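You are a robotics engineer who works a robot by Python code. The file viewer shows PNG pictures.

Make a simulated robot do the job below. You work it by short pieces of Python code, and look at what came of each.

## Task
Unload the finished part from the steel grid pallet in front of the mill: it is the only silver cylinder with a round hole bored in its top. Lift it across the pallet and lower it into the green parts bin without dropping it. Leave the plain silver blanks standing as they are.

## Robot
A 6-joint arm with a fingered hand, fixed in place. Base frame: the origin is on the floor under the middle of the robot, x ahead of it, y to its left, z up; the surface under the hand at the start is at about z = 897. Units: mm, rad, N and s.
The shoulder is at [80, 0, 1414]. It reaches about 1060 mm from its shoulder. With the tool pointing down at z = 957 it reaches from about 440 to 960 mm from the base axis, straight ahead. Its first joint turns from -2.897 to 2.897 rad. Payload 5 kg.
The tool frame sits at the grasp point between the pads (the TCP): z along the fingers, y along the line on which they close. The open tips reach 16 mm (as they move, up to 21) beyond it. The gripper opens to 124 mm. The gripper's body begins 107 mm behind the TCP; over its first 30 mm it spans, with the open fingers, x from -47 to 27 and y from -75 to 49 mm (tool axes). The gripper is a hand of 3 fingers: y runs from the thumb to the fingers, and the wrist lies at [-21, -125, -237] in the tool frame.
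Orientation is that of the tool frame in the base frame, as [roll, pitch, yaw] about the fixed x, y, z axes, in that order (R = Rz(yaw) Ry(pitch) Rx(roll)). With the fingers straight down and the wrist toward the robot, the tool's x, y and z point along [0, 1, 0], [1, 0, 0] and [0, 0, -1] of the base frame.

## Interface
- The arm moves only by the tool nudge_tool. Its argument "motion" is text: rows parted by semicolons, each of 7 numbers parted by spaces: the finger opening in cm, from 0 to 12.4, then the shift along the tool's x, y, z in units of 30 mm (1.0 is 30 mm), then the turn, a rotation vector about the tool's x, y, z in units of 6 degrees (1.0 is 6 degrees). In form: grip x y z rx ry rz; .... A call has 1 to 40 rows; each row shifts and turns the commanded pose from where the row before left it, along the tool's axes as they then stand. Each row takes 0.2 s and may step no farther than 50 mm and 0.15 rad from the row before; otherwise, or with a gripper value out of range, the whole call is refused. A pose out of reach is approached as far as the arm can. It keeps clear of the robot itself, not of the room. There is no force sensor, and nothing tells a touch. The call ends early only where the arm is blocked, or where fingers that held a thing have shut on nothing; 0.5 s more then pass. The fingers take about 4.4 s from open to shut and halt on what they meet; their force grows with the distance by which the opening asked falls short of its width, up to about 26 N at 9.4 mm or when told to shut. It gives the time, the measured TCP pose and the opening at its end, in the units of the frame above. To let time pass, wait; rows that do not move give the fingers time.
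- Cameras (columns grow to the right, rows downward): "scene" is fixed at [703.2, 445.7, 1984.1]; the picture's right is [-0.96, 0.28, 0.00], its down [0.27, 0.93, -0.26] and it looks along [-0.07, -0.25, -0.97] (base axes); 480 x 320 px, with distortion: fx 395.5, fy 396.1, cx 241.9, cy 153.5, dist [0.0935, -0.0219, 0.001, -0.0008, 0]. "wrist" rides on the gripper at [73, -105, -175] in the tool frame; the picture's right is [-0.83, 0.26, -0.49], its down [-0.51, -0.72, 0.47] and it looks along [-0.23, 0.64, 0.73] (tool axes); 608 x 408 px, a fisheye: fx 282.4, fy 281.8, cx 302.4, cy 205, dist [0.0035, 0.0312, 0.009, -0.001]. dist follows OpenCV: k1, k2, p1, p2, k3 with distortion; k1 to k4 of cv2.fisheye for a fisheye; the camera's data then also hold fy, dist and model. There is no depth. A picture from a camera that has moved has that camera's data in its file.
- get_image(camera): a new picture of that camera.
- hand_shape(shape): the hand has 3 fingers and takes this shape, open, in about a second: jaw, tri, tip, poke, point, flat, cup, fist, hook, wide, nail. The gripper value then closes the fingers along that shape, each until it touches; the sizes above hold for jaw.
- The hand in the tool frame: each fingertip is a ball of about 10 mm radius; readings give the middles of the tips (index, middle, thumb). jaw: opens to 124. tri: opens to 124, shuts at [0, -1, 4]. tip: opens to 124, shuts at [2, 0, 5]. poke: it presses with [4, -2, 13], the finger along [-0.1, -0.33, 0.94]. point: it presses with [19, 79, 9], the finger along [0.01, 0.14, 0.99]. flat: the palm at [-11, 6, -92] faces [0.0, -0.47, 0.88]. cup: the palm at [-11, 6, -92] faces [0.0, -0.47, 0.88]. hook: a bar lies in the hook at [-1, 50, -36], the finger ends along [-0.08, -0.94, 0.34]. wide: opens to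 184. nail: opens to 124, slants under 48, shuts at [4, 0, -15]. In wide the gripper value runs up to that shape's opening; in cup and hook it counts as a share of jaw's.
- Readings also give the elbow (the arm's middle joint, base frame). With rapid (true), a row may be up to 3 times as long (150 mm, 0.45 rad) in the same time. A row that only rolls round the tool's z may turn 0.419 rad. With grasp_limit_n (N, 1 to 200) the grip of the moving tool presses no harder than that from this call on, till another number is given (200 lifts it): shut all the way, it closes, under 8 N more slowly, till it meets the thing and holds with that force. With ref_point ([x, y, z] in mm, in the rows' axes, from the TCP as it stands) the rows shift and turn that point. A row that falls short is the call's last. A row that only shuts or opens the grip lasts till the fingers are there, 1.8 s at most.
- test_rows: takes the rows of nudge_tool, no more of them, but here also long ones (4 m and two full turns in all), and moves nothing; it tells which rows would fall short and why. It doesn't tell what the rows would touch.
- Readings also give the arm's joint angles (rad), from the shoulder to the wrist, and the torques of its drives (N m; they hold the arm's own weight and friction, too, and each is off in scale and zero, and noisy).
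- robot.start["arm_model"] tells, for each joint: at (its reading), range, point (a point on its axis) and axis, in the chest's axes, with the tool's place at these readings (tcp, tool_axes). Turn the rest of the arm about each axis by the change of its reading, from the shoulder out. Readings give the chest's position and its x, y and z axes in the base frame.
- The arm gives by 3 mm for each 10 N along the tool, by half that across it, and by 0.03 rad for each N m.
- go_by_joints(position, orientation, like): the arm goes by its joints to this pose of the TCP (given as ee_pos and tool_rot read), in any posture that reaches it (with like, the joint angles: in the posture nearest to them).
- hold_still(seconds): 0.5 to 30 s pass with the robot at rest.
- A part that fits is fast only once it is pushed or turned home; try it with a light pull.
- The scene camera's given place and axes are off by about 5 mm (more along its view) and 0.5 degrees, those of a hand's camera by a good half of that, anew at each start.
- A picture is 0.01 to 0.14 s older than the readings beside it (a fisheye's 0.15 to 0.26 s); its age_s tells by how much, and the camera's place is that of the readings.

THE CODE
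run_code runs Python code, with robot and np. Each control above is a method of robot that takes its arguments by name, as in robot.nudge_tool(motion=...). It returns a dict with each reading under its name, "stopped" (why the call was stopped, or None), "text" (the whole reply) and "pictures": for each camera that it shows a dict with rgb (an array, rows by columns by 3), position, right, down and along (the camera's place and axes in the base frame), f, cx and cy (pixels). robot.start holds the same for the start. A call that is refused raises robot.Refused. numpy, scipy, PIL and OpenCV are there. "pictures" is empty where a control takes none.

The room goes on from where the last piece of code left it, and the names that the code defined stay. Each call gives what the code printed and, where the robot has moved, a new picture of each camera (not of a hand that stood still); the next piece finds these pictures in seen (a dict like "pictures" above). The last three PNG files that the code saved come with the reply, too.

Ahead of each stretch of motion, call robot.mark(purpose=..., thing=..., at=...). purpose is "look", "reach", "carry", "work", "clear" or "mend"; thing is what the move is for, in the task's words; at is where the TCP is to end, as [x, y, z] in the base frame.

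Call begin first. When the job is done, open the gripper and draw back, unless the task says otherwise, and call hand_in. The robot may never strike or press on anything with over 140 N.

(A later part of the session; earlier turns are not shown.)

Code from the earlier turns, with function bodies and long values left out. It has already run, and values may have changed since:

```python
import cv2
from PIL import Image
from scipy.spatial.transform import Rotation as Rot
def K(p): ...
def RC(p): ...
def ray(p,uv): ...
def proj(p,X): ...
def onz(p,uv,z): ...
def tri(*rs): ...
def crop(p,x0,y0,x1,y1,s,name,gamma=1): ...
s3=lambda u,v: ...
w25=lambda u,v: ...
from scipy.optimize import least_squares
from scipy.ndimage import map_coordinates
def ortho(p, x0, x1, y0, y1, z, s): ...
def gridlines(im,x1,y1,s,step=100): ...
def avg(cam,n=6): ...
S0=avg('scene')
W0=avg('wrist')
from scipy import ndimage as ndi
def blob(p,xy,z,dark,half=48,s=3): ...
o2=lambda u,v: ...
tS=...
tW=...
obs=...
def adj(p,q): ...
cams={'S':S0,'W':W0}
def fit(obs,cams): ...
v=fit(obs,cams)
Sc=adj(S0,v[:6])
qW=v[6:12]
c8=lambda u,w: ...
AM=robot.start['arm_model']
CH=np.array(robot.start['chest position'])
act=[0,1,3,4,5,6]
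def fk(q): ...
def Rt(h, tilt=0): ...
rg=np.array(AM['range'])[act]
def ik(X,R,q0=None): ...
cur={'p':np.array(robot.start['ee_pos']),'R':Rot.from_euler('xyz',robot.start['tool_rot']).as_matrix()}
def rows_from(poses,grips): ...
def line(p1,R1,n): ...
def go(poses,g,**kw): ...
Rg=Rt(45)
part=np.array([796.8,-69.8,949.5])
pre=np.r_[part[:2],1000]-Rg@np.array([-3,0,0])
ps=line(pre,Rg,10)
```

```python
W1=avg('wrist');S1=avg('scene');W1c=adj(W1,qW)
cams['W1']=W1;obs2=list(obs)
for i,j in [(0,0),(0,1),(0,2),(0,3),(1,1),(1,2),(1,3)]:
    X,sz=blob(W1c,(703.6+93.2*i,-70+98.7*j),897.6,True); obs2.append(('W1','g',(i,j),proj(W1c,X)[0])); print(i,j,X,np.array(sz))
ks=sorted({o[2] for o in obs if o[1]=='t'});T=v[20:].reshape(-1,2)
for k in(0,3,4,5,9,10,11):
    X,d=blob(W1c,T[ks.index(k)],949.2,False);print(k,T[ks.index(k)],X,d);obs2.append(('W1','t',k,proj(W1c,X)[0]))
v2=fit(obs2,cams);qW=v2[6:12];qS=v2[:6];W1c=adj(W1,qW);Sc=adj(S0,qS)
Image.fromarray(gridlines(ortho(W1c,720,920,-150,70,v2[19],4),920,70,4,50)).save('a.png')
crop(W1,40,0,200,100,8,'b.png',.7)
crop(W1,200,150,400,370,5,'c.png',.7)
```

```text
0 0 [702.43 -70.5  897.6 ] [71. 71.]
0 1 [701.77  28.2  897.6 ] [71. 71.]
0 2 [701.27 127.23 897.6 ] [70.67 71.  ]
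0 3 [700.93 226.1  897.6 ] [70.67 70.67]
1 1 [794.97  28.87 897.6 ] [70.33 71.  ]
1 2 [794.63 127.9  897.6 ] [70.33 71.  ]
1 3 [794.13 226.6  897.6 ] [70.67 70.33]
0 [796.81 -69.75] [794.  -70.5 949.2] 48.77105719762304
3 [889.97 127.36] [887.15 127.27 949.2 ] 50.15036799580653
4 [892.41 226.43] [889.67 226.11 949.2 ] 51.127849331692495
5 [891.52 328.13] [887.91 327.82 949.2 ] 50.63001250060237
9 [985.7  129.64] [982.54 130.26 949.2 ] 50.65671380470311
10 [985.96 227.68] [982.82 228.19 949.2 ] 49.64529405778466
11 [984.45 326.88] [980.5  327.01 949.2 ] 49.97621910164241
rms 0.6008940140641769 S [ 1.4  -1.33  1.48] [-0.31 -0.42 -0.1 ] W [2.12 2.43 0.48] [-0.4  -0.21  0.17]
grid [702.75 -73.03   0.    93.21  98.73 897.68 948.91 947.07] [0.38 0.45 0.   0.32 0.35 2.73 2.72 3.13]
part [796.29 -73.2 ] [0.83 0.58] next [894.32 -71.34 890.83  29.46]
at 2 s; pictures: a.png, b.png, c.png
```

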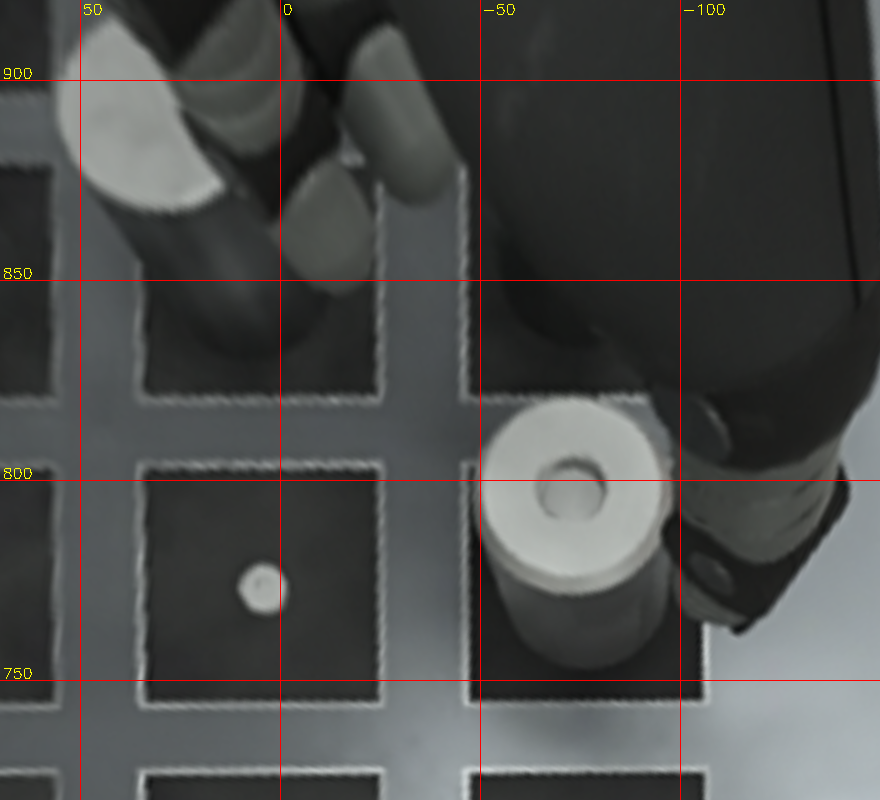

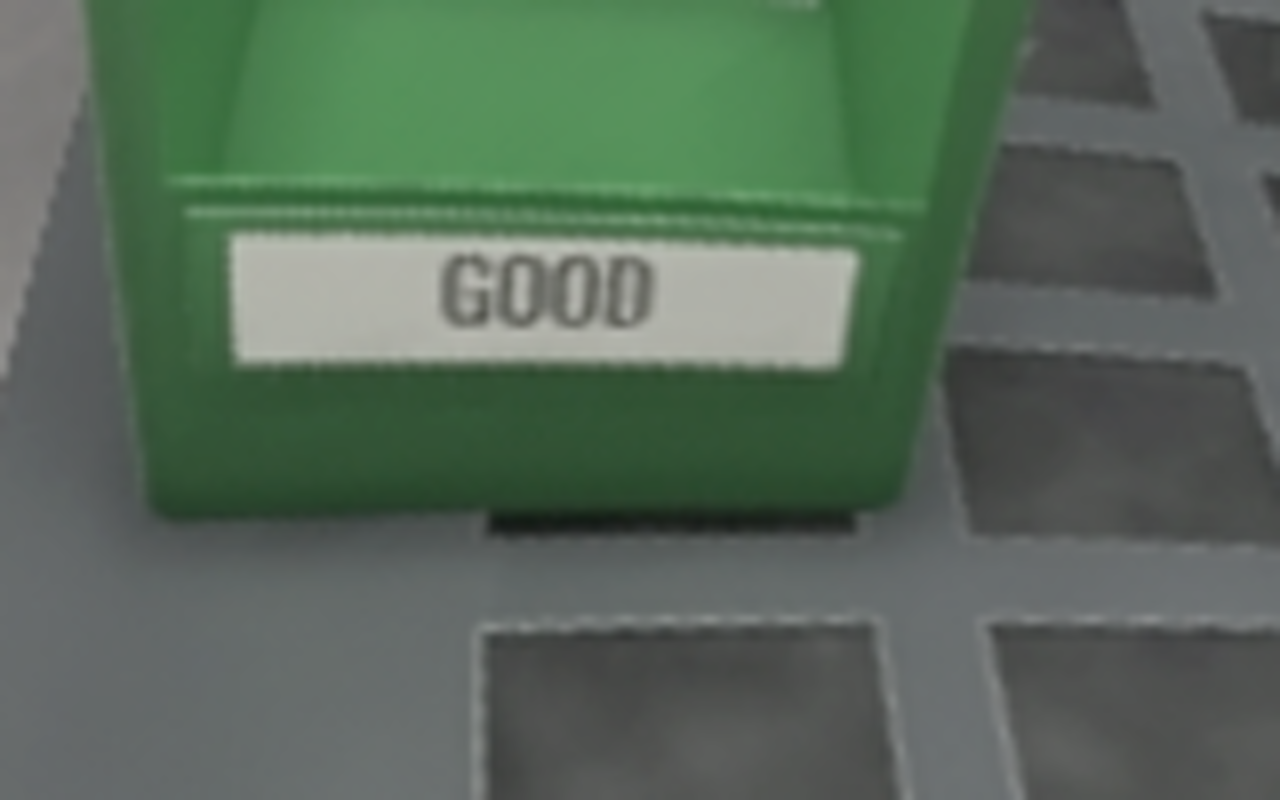

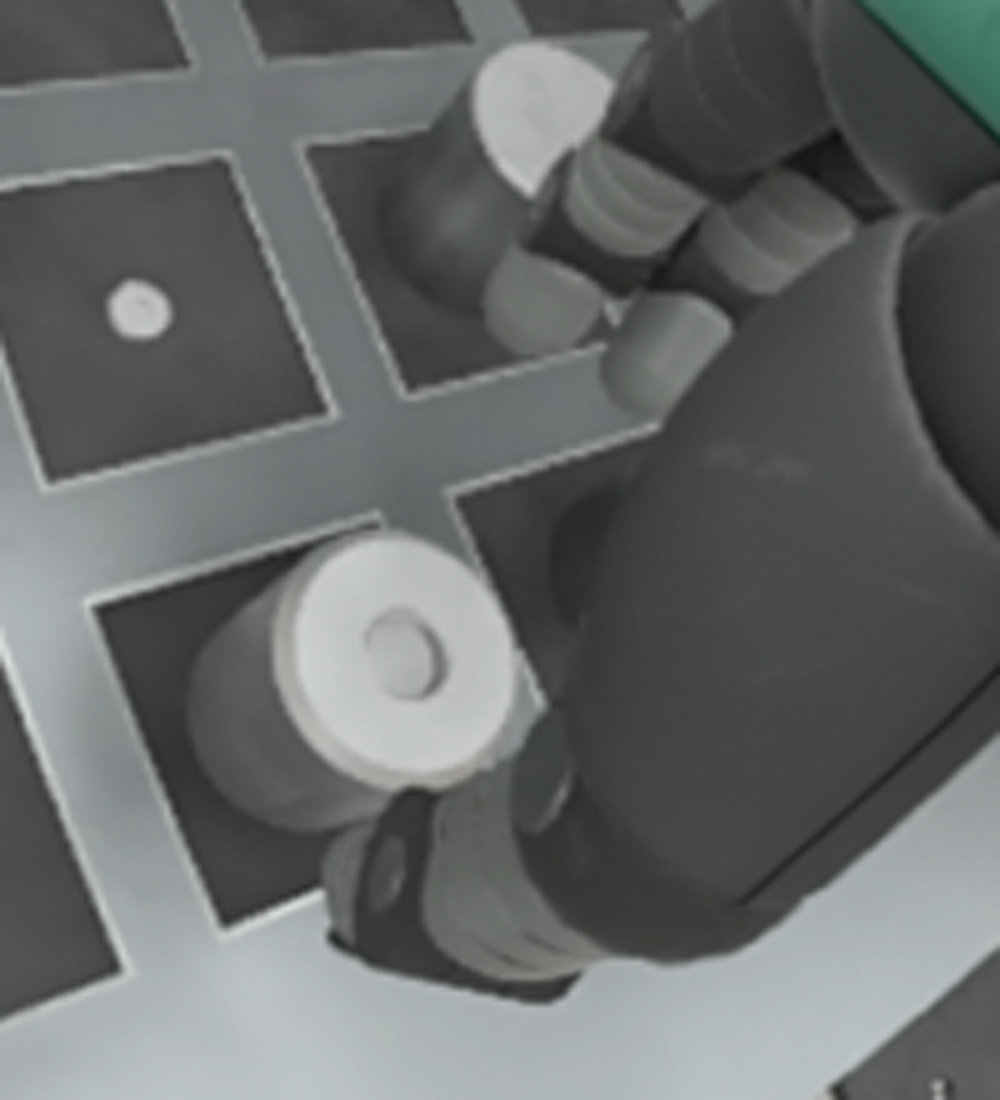

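```python
part=np.array([796.0,-72.6,948.5])
gp=np.r_[part[:2],931]-Rg@np.array([-3,0,0])
robot.mark(purpose='reach',thing='finished part (silver cylinder with the bored hole)',at=[float(a) for a in gp])
ps=line(gp,Rg,7);ps+= [ps[-1]]*2
r=go(ps,[8.4]*7+[0,0]);rg_=r
```

```text
time: 6.8
ee_pos: [793.5, -70.5, 930.7]
tool_rot: [3.14, -0.002, 2.354]
gripper_width: 39.7
shape: jaw
fingertips: [[8.9, 28.5, 5.2], [-16.4, 30.3, 3.7], [-1.4, -32.5, 3.2]]
joint angles: [0.265, 0.695, 0.0, 1.114, 0.553, -1.468, -1.011]
joint torques: [-1.58, 27.01, 1.95, 15.25, 1.1, 0.44, 0.37]
elbow: [365.2, -76.9, 1118.0]
joints allow a turn about the tool's z of: [2.618, -0.524]
chest position: [-0.6, 0.2, 1413.7]
chest axes: [[1.0, 0.0, -0.0001], [0.0, 1.0, 0.0], [0.0001, 0.0, 1.0]] 
stopped: None cmd [793.88 -70.48 931.  ]
at 7 s; pictures: scene, wrist
```

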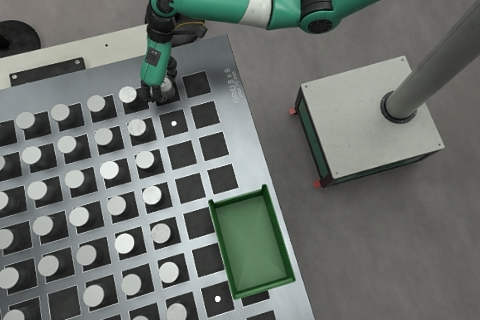

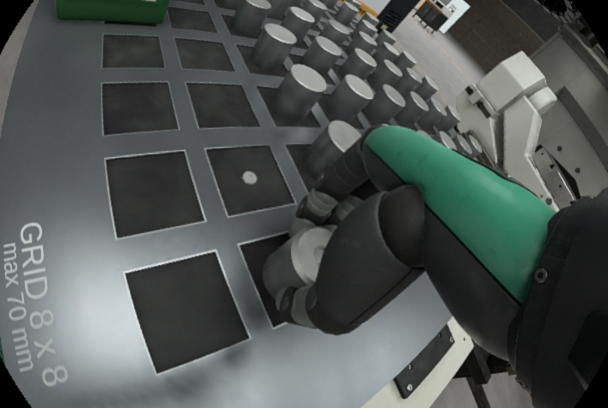

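```python
W2=avg('wrist');S2=avg('scene');W2c=adj(W2,qW)
def overlay(p,curves,box,s,name,gamma=.6):
    x0,y0,x1,y1=box;im=(255*(p['rgb'][y0:y1,x0:x1]/255.)**gamma).astype(np.uint8)
    im=cv2.resize(im,None,fx=s,fy=s,interpolation=cv2.INTER_CUBIC)
    for c in curves:
        for u in proj(p,c): cv2.circle(im,(int(round((u[0]-x0+.5)*s-.5)),int(round((u[1]-y0+.5)*s-.5))),1,(255,0,0),-1)
    Image.fromarray(im).save(name)
th=np.linspace(0,2*np.pi,50);circ=lambda c,r:np.c_[c[0]+r*np.cos(th),c[1]+r*np.sin(th),np.full(50,c[2])]
overlay(W2c,[circ(part,22.5),circ([*part[:2],897.7],25)],(230,170,390,350),6,'a.png')
crop(S2,110,30,230,130,9,'b.png',.7)
b8=lambda u,w:(40+(u+.5)/8-.5,(w+.5)/8-.5)
def ony(p,uv,y):
    o,d=ray(p,uv);return o+d*(y-o[1])/d[1]
print('bin bottom',onz(W1c,b8(155,518),897.7),onz(W1c,b8(895,510),897.7))
print('front top',ony(W1c,b8(170,180),296),ony(W1c,b8(920,208),296),'side at edge of picture',ony(W1c,b8(85,0),290),ony(W1c,b8(1035,0),290))
for n,uv in dict(f1=(203,308),f2=(582,205),f3=(777,850),f4=(372,980)).items(): print(n,onz(Sc,c8(*uv),903))
for n,uv in dict(t1=(146,243),t2=(610,112),t3=(846,886),t4=(354,1038)).items(): print(n,[onz(Sc,c8(*uv),z) for z in(980,1000,1020,1040)])
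```

```text
bin bottom [605.92 296.08 897.7 ] [745.51 294.81 897.7 ]
front top [613.58 296.   964.27] [739.71 296.   963.94] side at edge of picture [603.31 290.   997.57] [ 750.06  290.   1008.72]
f1 [743.16 297.08 903.  ]
f2 [609.25 298.92 903.  ]
f3 [608.72 515.8  903.  ]
f4 [745.22 517.82 903.  ]
t1 [array([752.32, 282.78, 980.  ]), array([ 751.31,  286.01, 1000.  ]), array([ 750.29,  289.23, 1020.  ]), array([ 749.28,  292.45, 1040.  ])]
t2 [array([598.59, 283.09, 980.  ]), array([ 600.64,  286.31, 1000.  ]), array([ 602.69,  289.53, 1020.  ]), array([ 604.74,  292.75, 1040.  ])]
t3 [array([598.6 , 525.85, 980.  ]), array([ 600.65,  524.22, 1000.  ]), array([ 602.7,  522.6, 1020. ]), array([ 604.75,  520.98, 1040.  ])]
t4 [array([751.47, 526.41, 980.  ]), array([ 750.48,  524.77, 1000.  ]), array([ 749.48,  523.14, 1020.  ]), array([ 748.48,  521.51, 1040.  ])]
at 7 s; pictures: a.png, b.png
```

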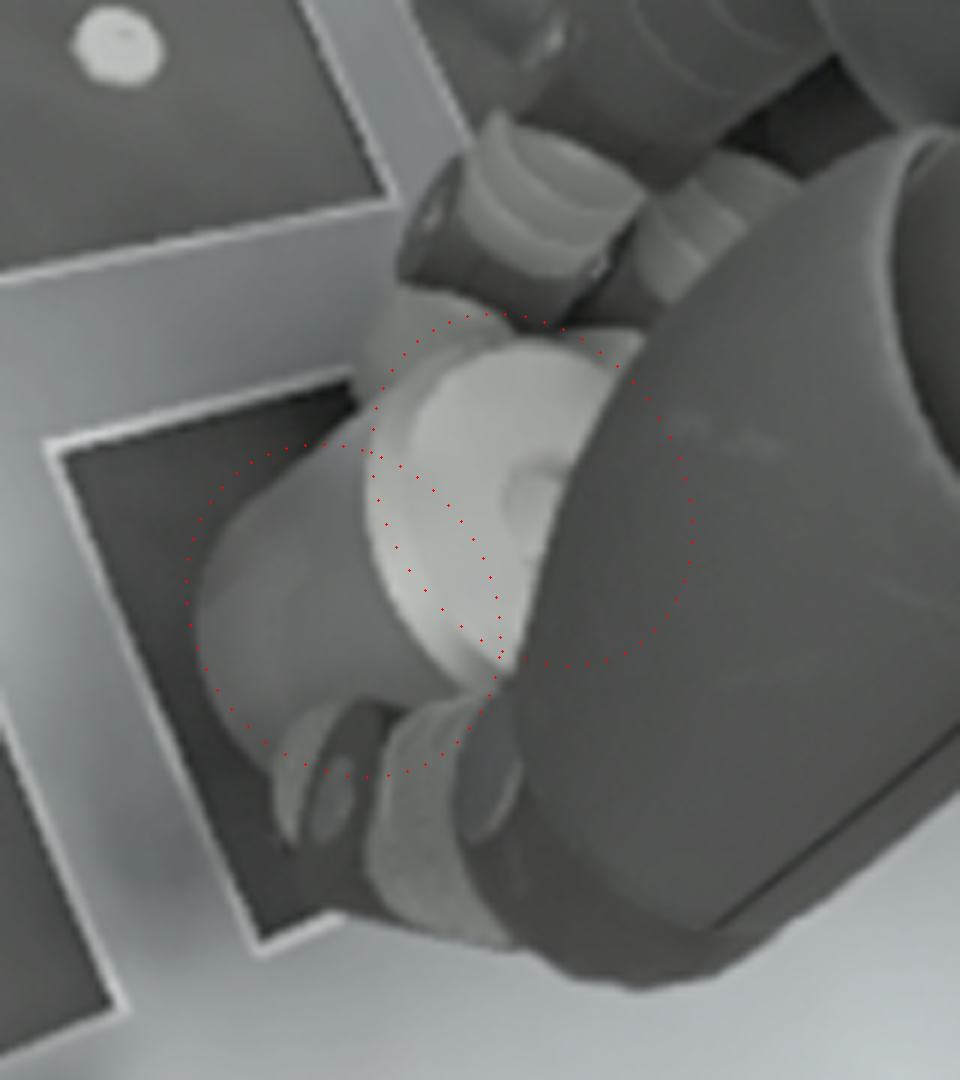

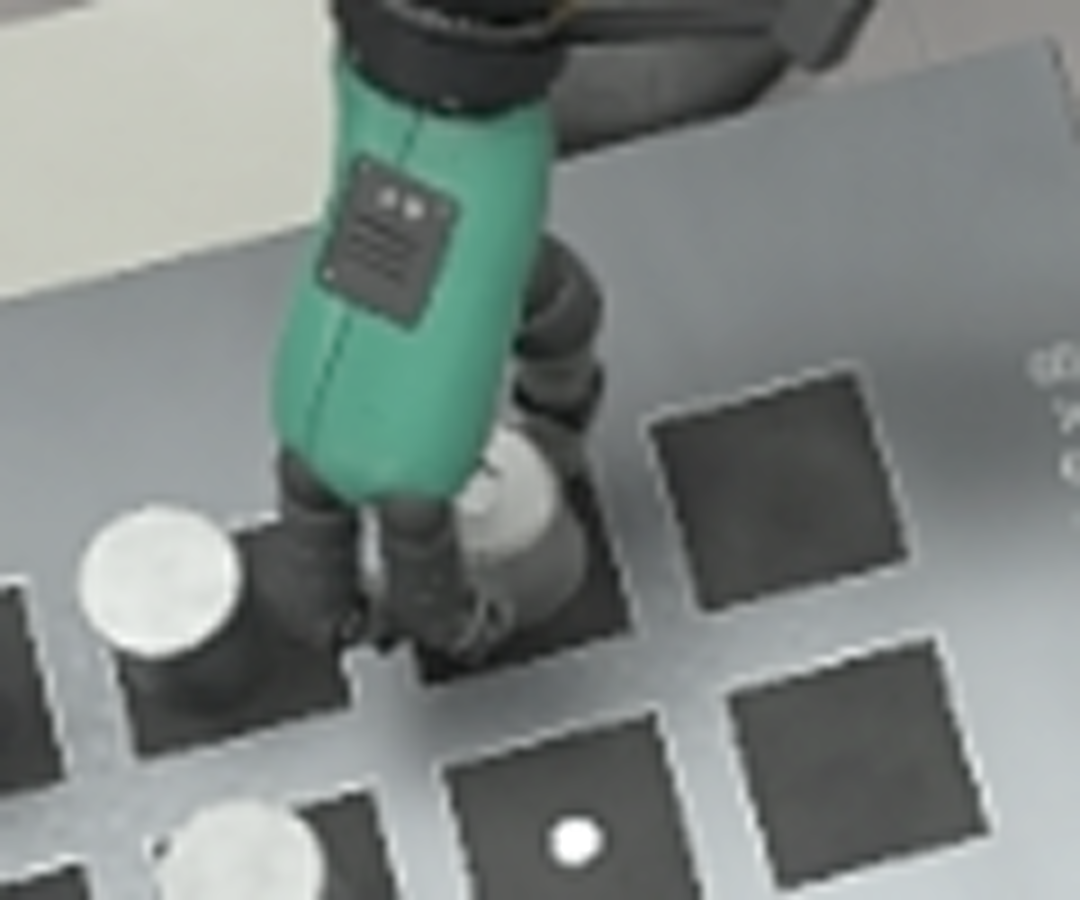

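```python
up=gp+[0,0,80]
robot.mark(purpose='carry',thing='finished part (silver cylinder with the bored hole)',at=[float(a) for a in up])
r=go(line(up,Rg,7),0)
W3=avg('wrist');W3c=adj(W3,qW)
dz=np.array(r['ee_pos'])-rg_['ee_pos']
overlay(W3c,[circ(part+dz,22.5),circ(np.array([*part[:2],897.7])+dz,25)],(230,170,390,350),6,'a.png')
```

```text
time: 8.6
ee_pos: [793.9, -70.2, 1011.2]
tool_rot: [3.142, -0.002, 2.354]
gripper_width: 39.7
shape: jaw
fingertips: [[8.9, 28.5, 5.2], [-16.4, 30.3, 3.7], [-1.4, -32.5, 3.2]]
joint angles: [0.264, 0.747, 0.0, 1.241, 0.55, -1.62, -0.915]
joint torques: [-1.45, 28.18, 1.88, 15.16, 1.15, 0.51, 0.42]
elbow: [381.2, -80.4, 1137.4]
joints allow a turn about the tool's z of: [2.967, -0.873]
chest position: [-0.5, 0.2, 1413.7]
chest axes: [[1.0, 0.0, -0.0001], [0.0, 1.0, 0.0], [0.0001, 0.0, 1.0]] 
stopped: None cmd [ 793.88  -70.48 1011.  ]
at 9 s; pictures: scene, wrist, a.png
```

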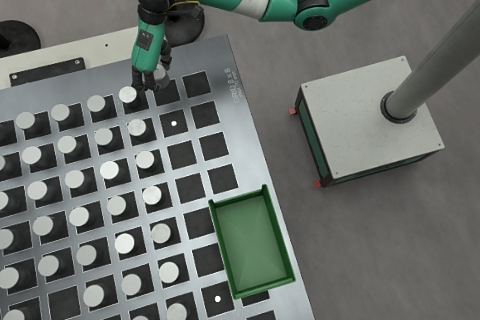

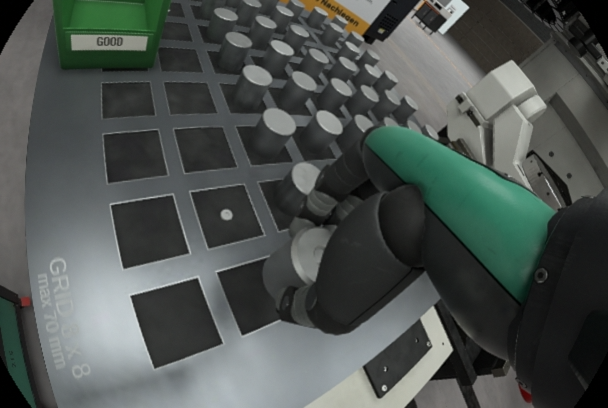

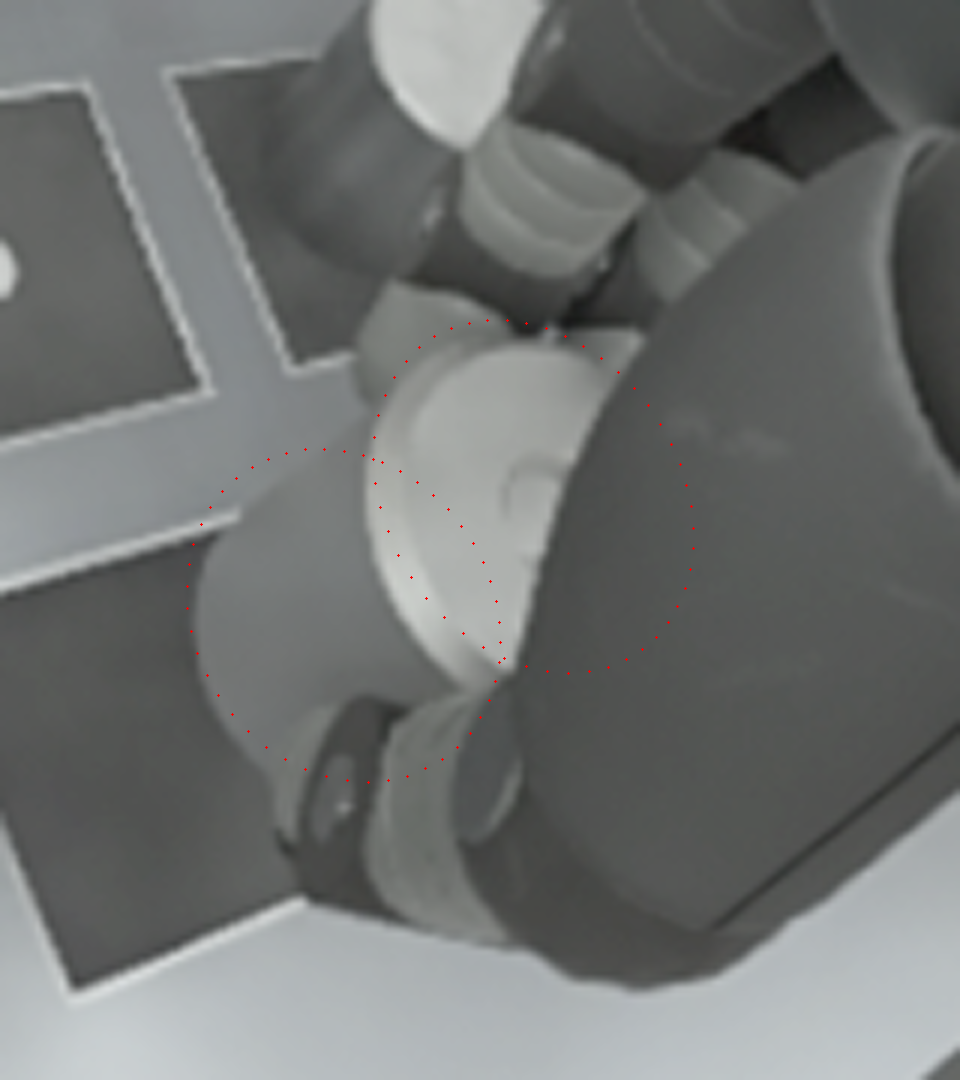

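```python
Rb=Rt(90);ob=np.array([674.,402,1090])
def bez(C,R1,n):
    C=np.array(C,float);R0=cur['R'];rv=Rot.from_matrix(R0.T@R1).as_rotvec()
    t=np.linspace(0,1,400)[:,None];B=(1-t)**3*C[0]+3*t*(1-t)**2*C[1]+3*t*t*(1-t)*C[2]+t**3*C[3]
    L=np.r_[0,np.cumsum(np.linalg.norm(np.diff(B,axis=0),axis=1))];L/=L[-1];o=[]
    for k in range(1,n+1):
        s=k/n;s=3*s*s-2*s**3
        o.append((np.array([np.interp(s,L,B[:,i]) for i in range(3)]),R0@Rot.from_rotvec(rv*s).as_matrix()))
    return o
ps=bez([cur['p'],[775,-20,1105],[690,200,1110],ob],Rb,20)
t=robot.test_rows(motion=rows_from(ps,[0]*20))['text'];print(t)
if t.startswith('every row'):
    robot.mark(purpose='carry',thing='finished part to the green parts bin',at=[float(a) for a in ob])
    r=go(ps,0)
```

```text
every row is in reach
fingertips at the last pose, as now bent (base frame): [[665.0, 430.0, 1085.0], [690.0, 432.0, 1086.0], [675.0, 370.0, 1087.0]]
time: 12.8
ee_pos: [675.4, 401.6, 1089.2]
tool_rot: [-3.14, -0.005, 3.139]
gripper_width: 39.5
shape: jaw
fingertips: [[8.9, 28.5, 5.2], [-15.8, 30.4, 4.5], [1.2, -32.5, 2.8]]
joint angles: [-0.422, 0.859, 0.0, 1.251, 0.593, -1.773, -0.92]
joint torques: [-0.93, 28.66, 1.95, 15.45, 1.17, 0.61, 0.42]
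elbow: [385.8, 138.2, 1173.4]
joints allow a turn about the tool's z of: [2.443, -0.873]
chest position: [-0.5, 0.4, 1413.7]
chest axes: [[1.0, 0.0, -0.0002], [0.0, 1.0, -0.0001], [0.0002, 0.0001, 1.0]] 
stopped: None cmd [ 674.  402. 1090.]
at 13 s; pictures: scene, wrist
```

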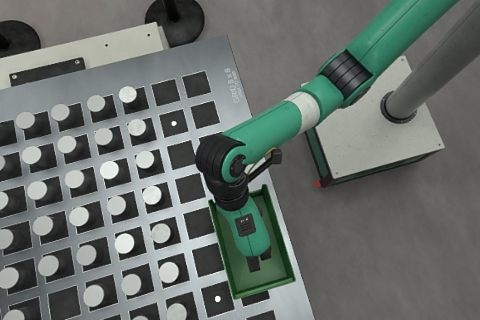

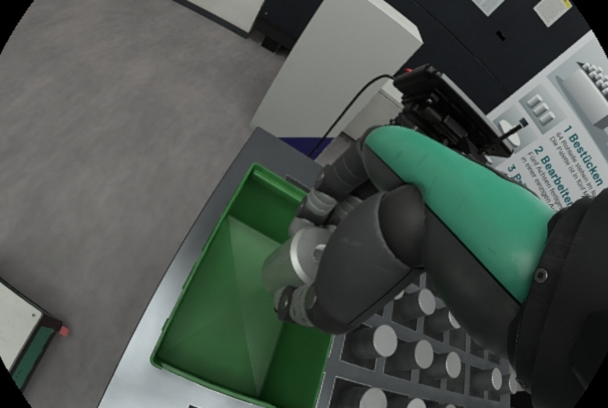

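```python
W4=avg('wrist');W4c=adj(W4,qW);S4=avg('scene')
def pose(r): return np.array(r['ee_pos']),Rot.from_euler('xyz',r['tool_rot']).as_matrix()
p0,R0=pose(rg_);p1,R1=pose(r)
mv=lambda X:(X-p0)@R0@R1.T+p1
overlay(W4c,[mv(circ(part,22.5)),mv(circ(np.array([*part[:2],897.7]),25))],(230,170,390,350),6,'a.png')
def rect(x0,x1,y0,y1,z):
    c=np.array([[x0,y0,z],[x1,y0,z],[x1,y1,z],[x0,y1,z],[x0,y0,z]]);return np.vstack([np.linspace(c[i],c[i+1],30) for i in range(4)])
overlay(W4c,[rect(609,744,298,517,903),rect(602.7,750,289.4,523,1020)],(130,140,360,408),4,'b.png')
crop(S4,180,110,320,310,5,'c.png',.7)
```

```text
at 13 s; pictures: a.png, b.png, c.png
```

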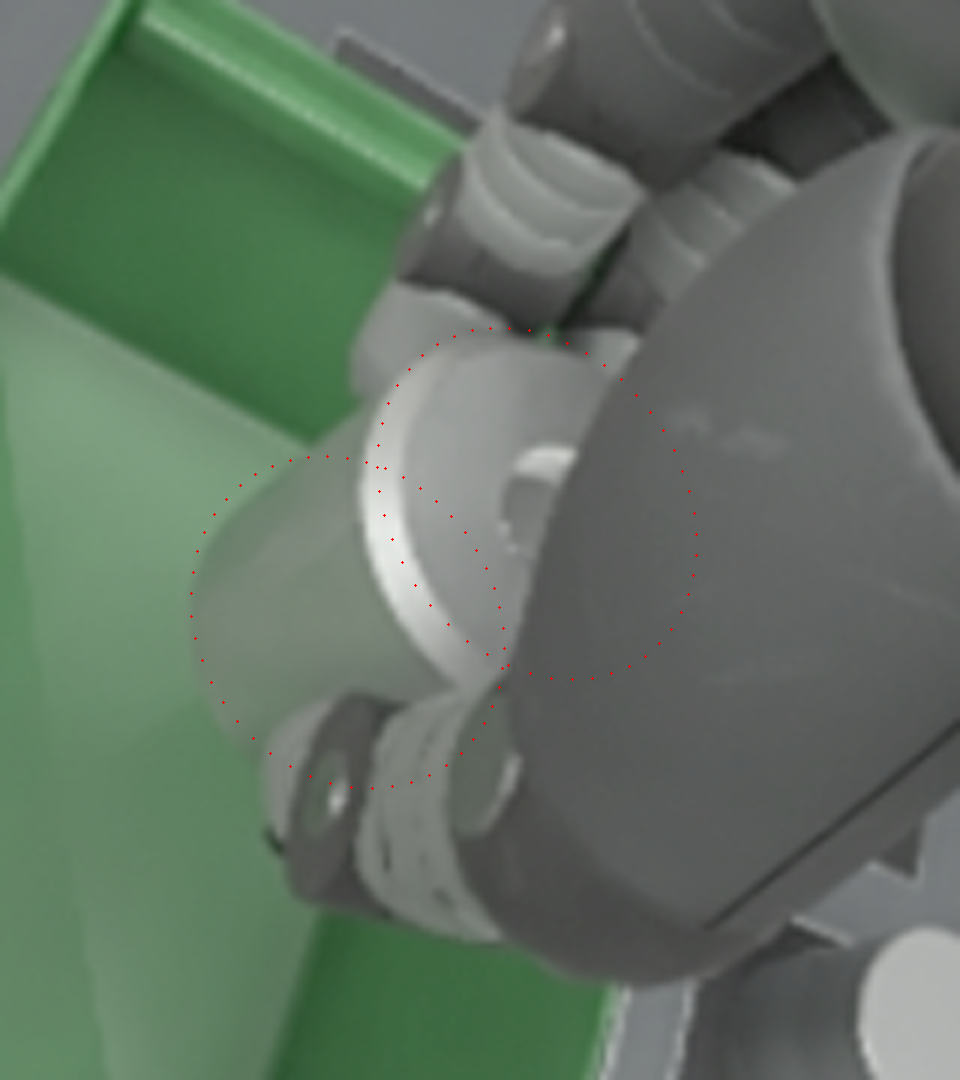

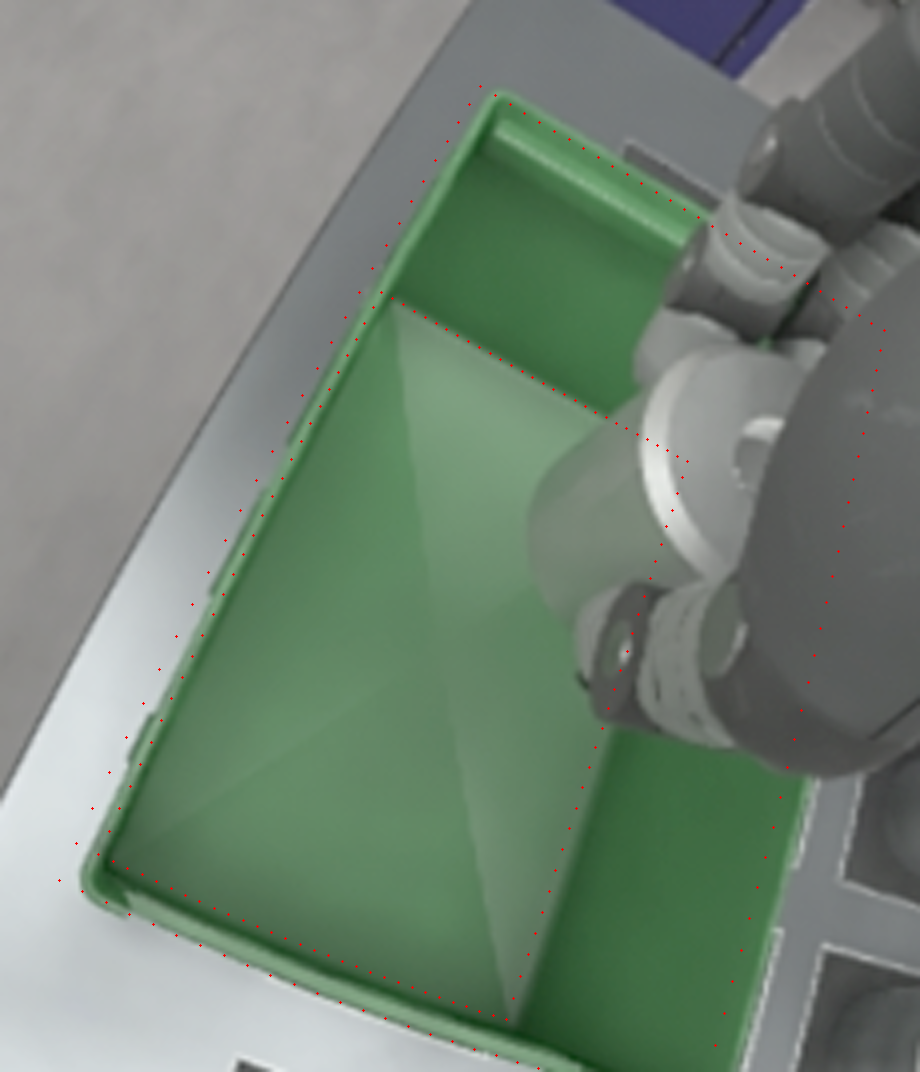

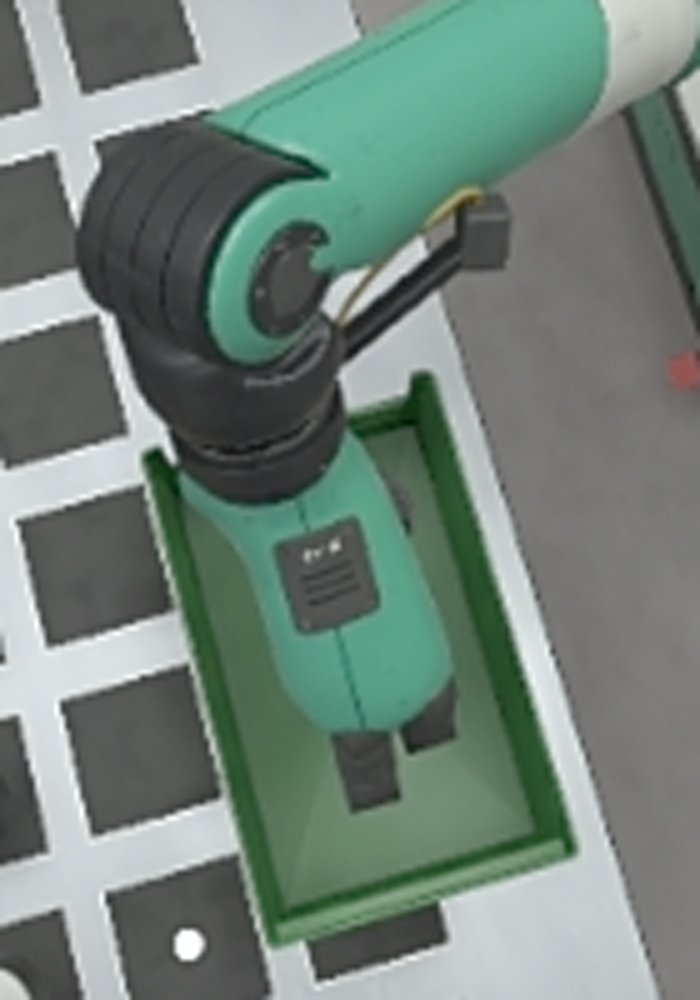

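```python
T=v2[20:].reshape(-1,2);X3=[];U=[]
for k in(5,11,12,18,17):
    X,d=blob(W4c,T[ks.index(k)],948.9,False);print(k,T[ks.index(k)],X,d)
    if abs(d-50)<2: X3.append([*T[ks.index(k)],948.9]);U.append(proj(W4c,X)[0])
Xs,d=blob(Sc,[890,423],948.9,False);X,e=blob(W4c,Xs[:2],948.9,False);print(Xs,d,X,e);X3.append(Xs);U.append(proj(W4c,X)[0])
f=least_squares(lambda q:np.r_[(proj(adj(W4c,q),np.array(X3))-U).ravel()/.3,q/[.7,.7,.7,.003,.003,.003]],np.zeros(6),x_scale='jac');print(f.x*[1,1,1,1e3,1e3,1e3],f.fun)
W4d=adj(W4c,f.x)
b4=lambda u,w:(130+(u+.5)/4-.5,140+(w+.5)/4-.5)
print('f1',tri(ray(W4d,b4(515,1028)),ray(Sc,c8(203,308))))
print('f3',tri(ray(W4d,b4(388,296)),ray(Sc,c8(777,850))))
print('t3',tri(ray(W4d,b4(497,88)),ray(Sc,c8(846,886))))
a=gridlines(ortho(W4d,560,860,240,560,901,2.5),860,560,2.5,50);b=gridlines(ortho(Sc,560,860,240,560,901,2.5),860,560,2.5,50)
Image.fromarray((255*(np.hstack([a,b])/255.)**.7).astype(np.uint8)).save('a.png')
```

```text
5 [890.58 325.14] [895.56 322.63 948.9 ] 50.407567939063846
11 [983.44 323.94] [983.25 326.46 948.9 ] 36.34213481620894
12 [986.56 424.29] [991.74 422.   948.9 ] 50.606988582417955
18 [1077.46  423.13] [1082.86  420.53  948.9 ] 50.81208394183411
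17 [1078.99  324.61] [1078.83  326.98  948.9 ] 35.93825165591263
[892.28 423.03 948.9 ] 49.150811438091445 [897.24 421.15 948.9 ] 50.219550766616514
[-0.97 -0.64  0.4   5.83 -3.65  1.19] [-1.12 -0.44  0.3  -0.14  1.22 -0.08 -0.9  -0.09 -1.38 -0.92  0.56  1.94
 -1.22  0.4 ]
f1 (array([742.85, 298.05, 907.63]), [0.4, 0.4])
f3 (array([608.66, 515.56, 907.98]), [0.5, 0.5])
t3 (array([ 603.73,  522.07, 1025.83]), [0.4, 0.4])
at 13 s; pictures: a.png
```

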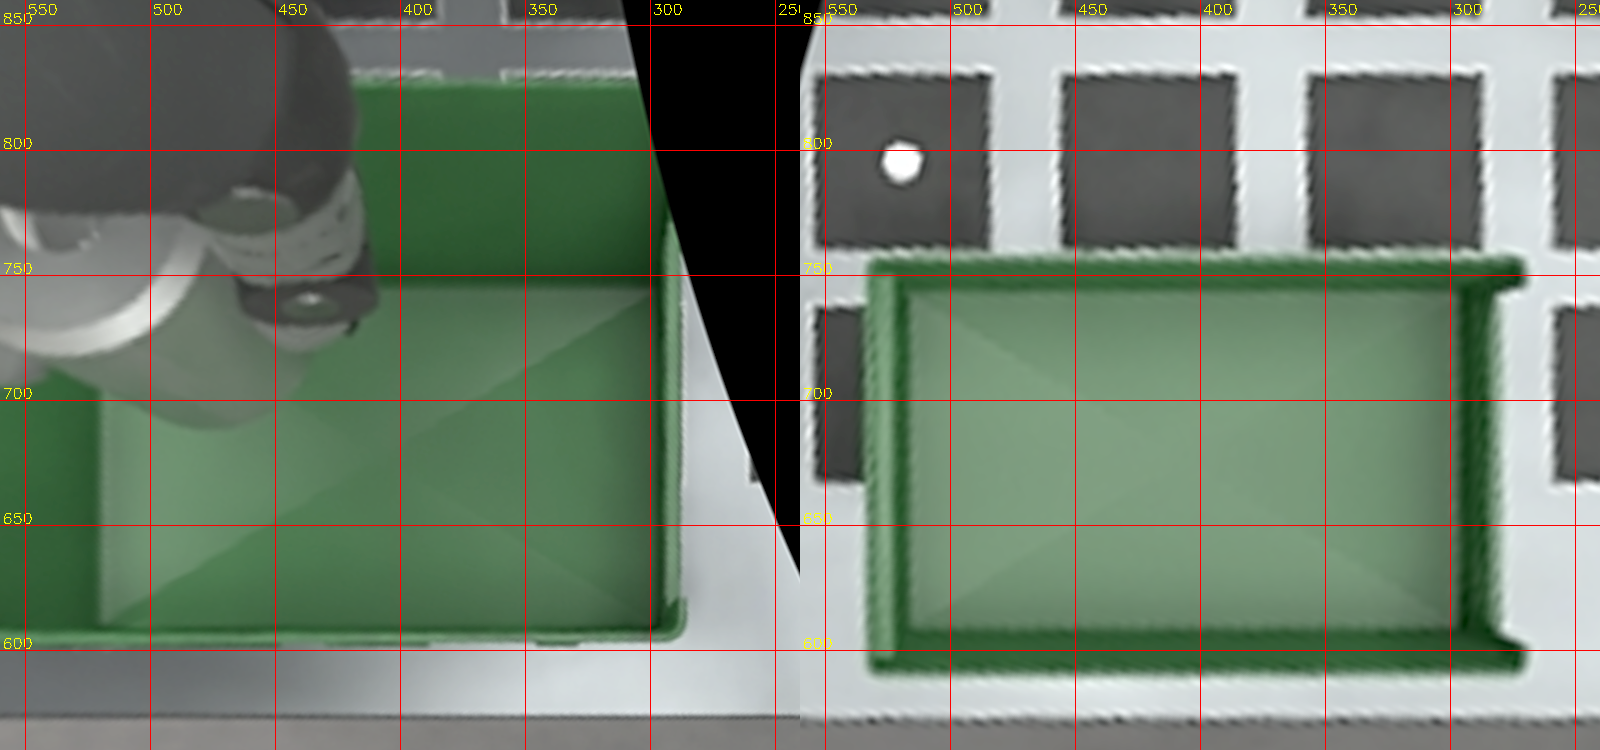

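```python
dn=np.array([674.,402,941])
robot.mark(purpose='carry',thing='finished part into the green parts bin',at=[674.,402.,937.])
r=go(line(dn,Rb,12),0);r5=r
W5=avg('wrist');crop(W5,230,170,390,350,6,'a.png',.6)
```

```text
time: 15.8
ee_pos: [674.2, 401.4, 940.8]
tool_rot: [-3.141, -0.005, 3.139]
gripper_width: 39.5
shape: jaw
fingertips: [[8.9, 28.5, 5.2], [-15.8, 30.4, 4.5], [1.2, -32.5, 2.8]]
joint angles: [-0.422, 0.735, 0.0, 1.068, 0.583, -1.515, -1.091]
joint torques: [-1.49, 27.62, 2.28, 16.4, 1.24, 0.3, 0.36]
elbow: [357.5, 125.6, 1133.6]
joints allow a turn about the tool's z of: [2.793, -0.524]
chest position: [-0.6, 0.3, 1413.7]
chest axes: [[1.0, 0.0, -0.0001], [0.0, 1.0, -0.0001], [0.0001, 0.0001, 1.0]] 
stopped: None cmd [674. 402. 941.]
at 16 s; pictures: scene, wrist, a.png
```

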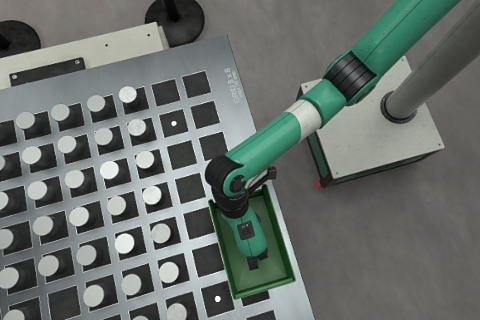

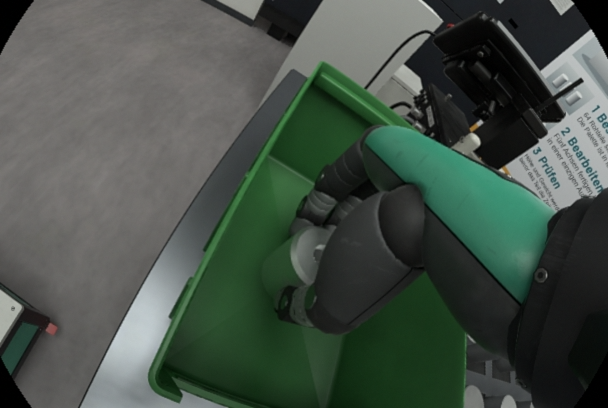

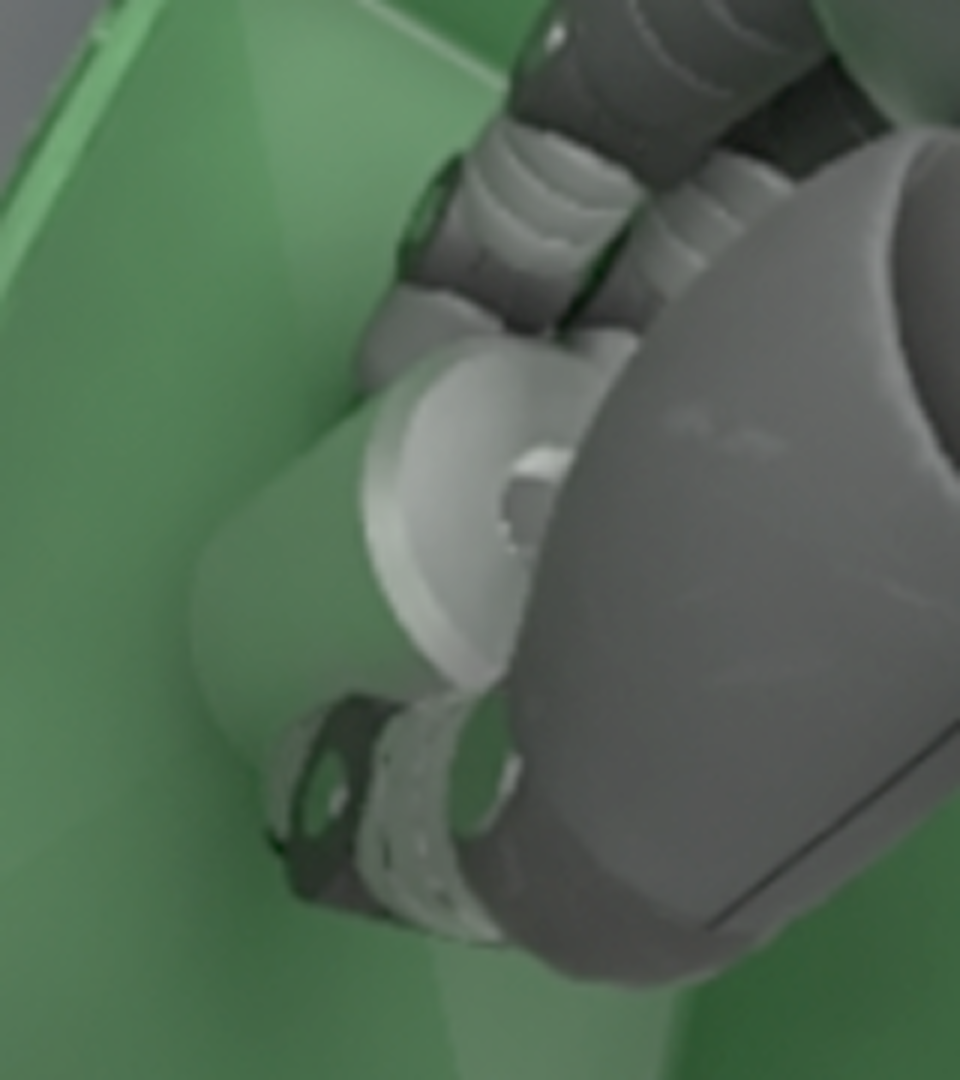

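```python
robot.mark(purpose='carry',thing='finished part into the green parts bin',at=[674.,402.,936.])
r=go(line([674.,402,936],Rb,3),0)
W6=avg('wrist');crop(W6,230,170,390,350,6,'a.png',.6)
```

```text
time: 16.6
ee_pos: [673.2, 401.0, 937.7]
tool_rot: [3.141, 0.0, 3.137]
gripper_width: 39.5
shape: jaw
fingertips: [[8.9, 28.5, 5.2], [-15.8, 30.4, 4.5], [1.2, -32.5, 2.8]]
joint angles: [-0.421, 0.733, 0.0, 1.063, 0.585, -1.508, -1.096]
joint torques: [-1.05, 25.72, 2.18, 13.9, 0.92, 0.35, 0.3]
elbow: [358.0, 128.0, 1134.6]
joints allow a turn about the tool's z of: [2.793, -0.524]
chest position: [-0.7, 0.2, 1413.7]
chest axes: [[1.0, 0.0, 0.0], [0.0, 1.0, 0.0], [0.0, 0.0, 1.0]] 
stopped: None cmd [674. 402. 936.]
at 17 s; pictures: scene, wrist, a.png
```

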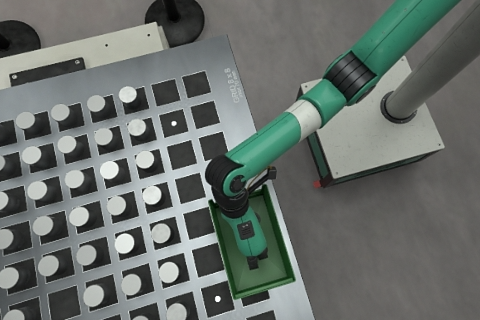

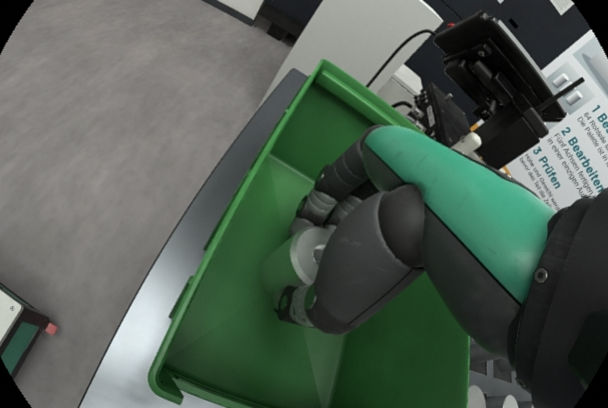

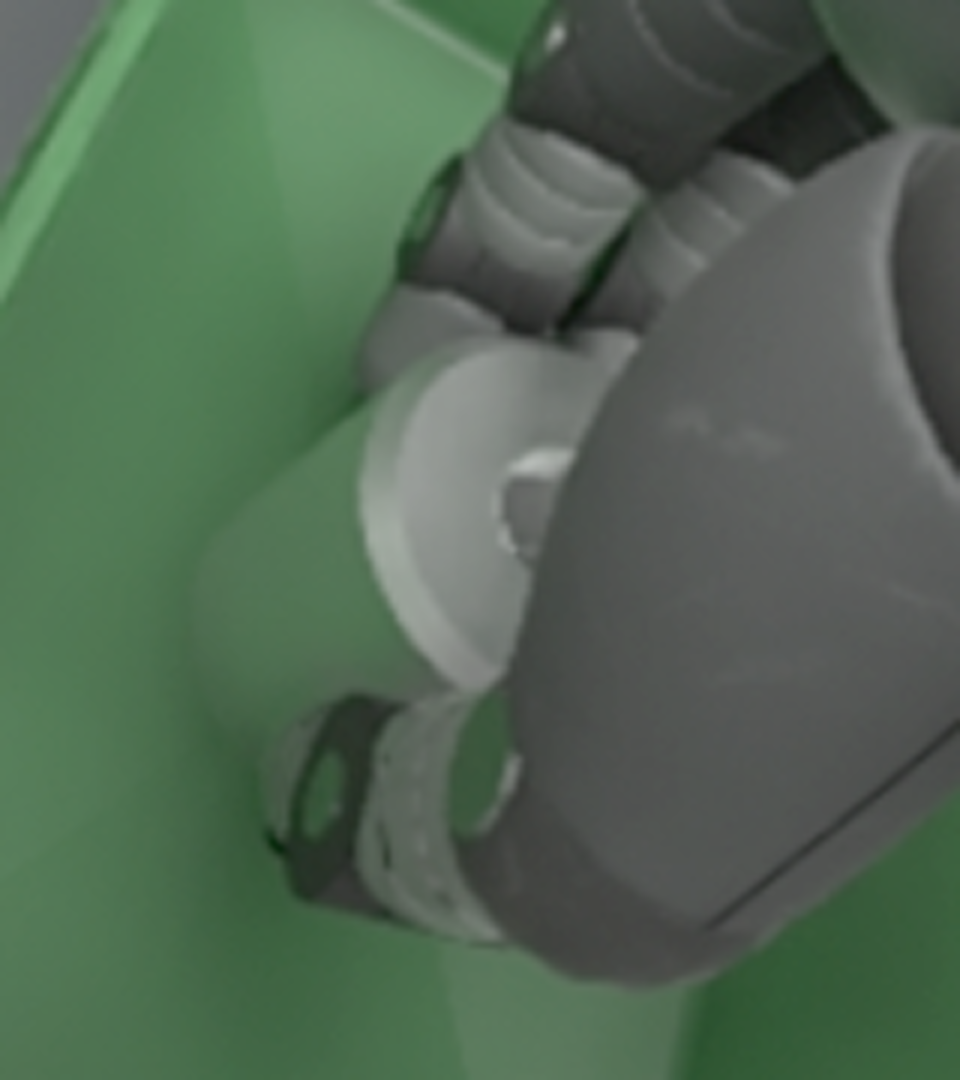

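```python
end=np.array([674.,402,1120])
robot.mark(purpose='clear',thing='finished part in the green parts bin',at=[float(a) for a in end])
r=go([(cur['p'],cur['R'])],7.4)
if r['gripper_width']>66:
    r=go(line(end,Rb,10),7.4)
W7=avg('wrist');S7=avg('scene');crop(W7,130,140,360,408,4,'a.png',.6)
d=np.abs(S7['rgb'].astype(int)-S0['rgb']).clip(0,85).astype(np.uint8)*3
Image.fromarray(np.vstack([S7['rgb'],d])).resize((960,1280),Image.BICUBIC).save('b.png')
```

```text
time: 18.0
ee_pos: [673.4, 401.3, 936.3]
tool_rot: [-3.141, -0.002, 3.137]
gripper_width: 72.5
shape: jaw
fingertips: [[7.8, 45.0, 4.6], [-16.7, 46.0, 4.7], [0.2, -48.1, 3.4]]
joint angles: [-0.422, 0.733, 0.0, 1.058, 0.583, -1.504, -1.098]
joint torques: [-1.55, 26.59, 1.97, 14.79, 1.06, 0.26, 0.38]
elbow: [358.0, 128.0, 1134.6]
joints allow a turn about the tool's z of: [2.793, -0.524]
chest position: [-0.7, 0.3, 1413.7]
chest axes: [[1.0, 0.0, 0.0], [0.0, 1.0, 0.0], [0.0, 0.0, 1.0]] 
stopped: None cmd [674. 402. 936.]
time: 20.4
ee_pos: [674.0, 403.2, 1119.6]
tool_rot: [-3.141, -0.002, 3.137]
gripper_width: 72.6
shape: jaw
fingertips: [[7.8, 45.0, 4.6], [-16.7, 46.0, 4.7], [0.2, -48.1, 3.4]]
joint angles: [-0.424, 0.892, 0.0, 1.272, 0.6, -1.817, -0.887]
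joint torques: [-1.4, 28.34, 2.15, 13.33, 0.98, 0.41, 0.41]
elbow: [396.2, 143.1, 1181.9]
joints allow a turn about the tool's z of: [2.269, -0.873]
chest position: [-0.6, 0.3, 1413.7]
chest axes: [[1.0, 0.0, 0.0], [0.0, 1.0, -0.0001], [0.0, 0.0001, 1.0]] 
stopped: None cmd [ 674.  402. 1120.]
at 20 s; pictures: scene, wrist, a.png, b.png
```

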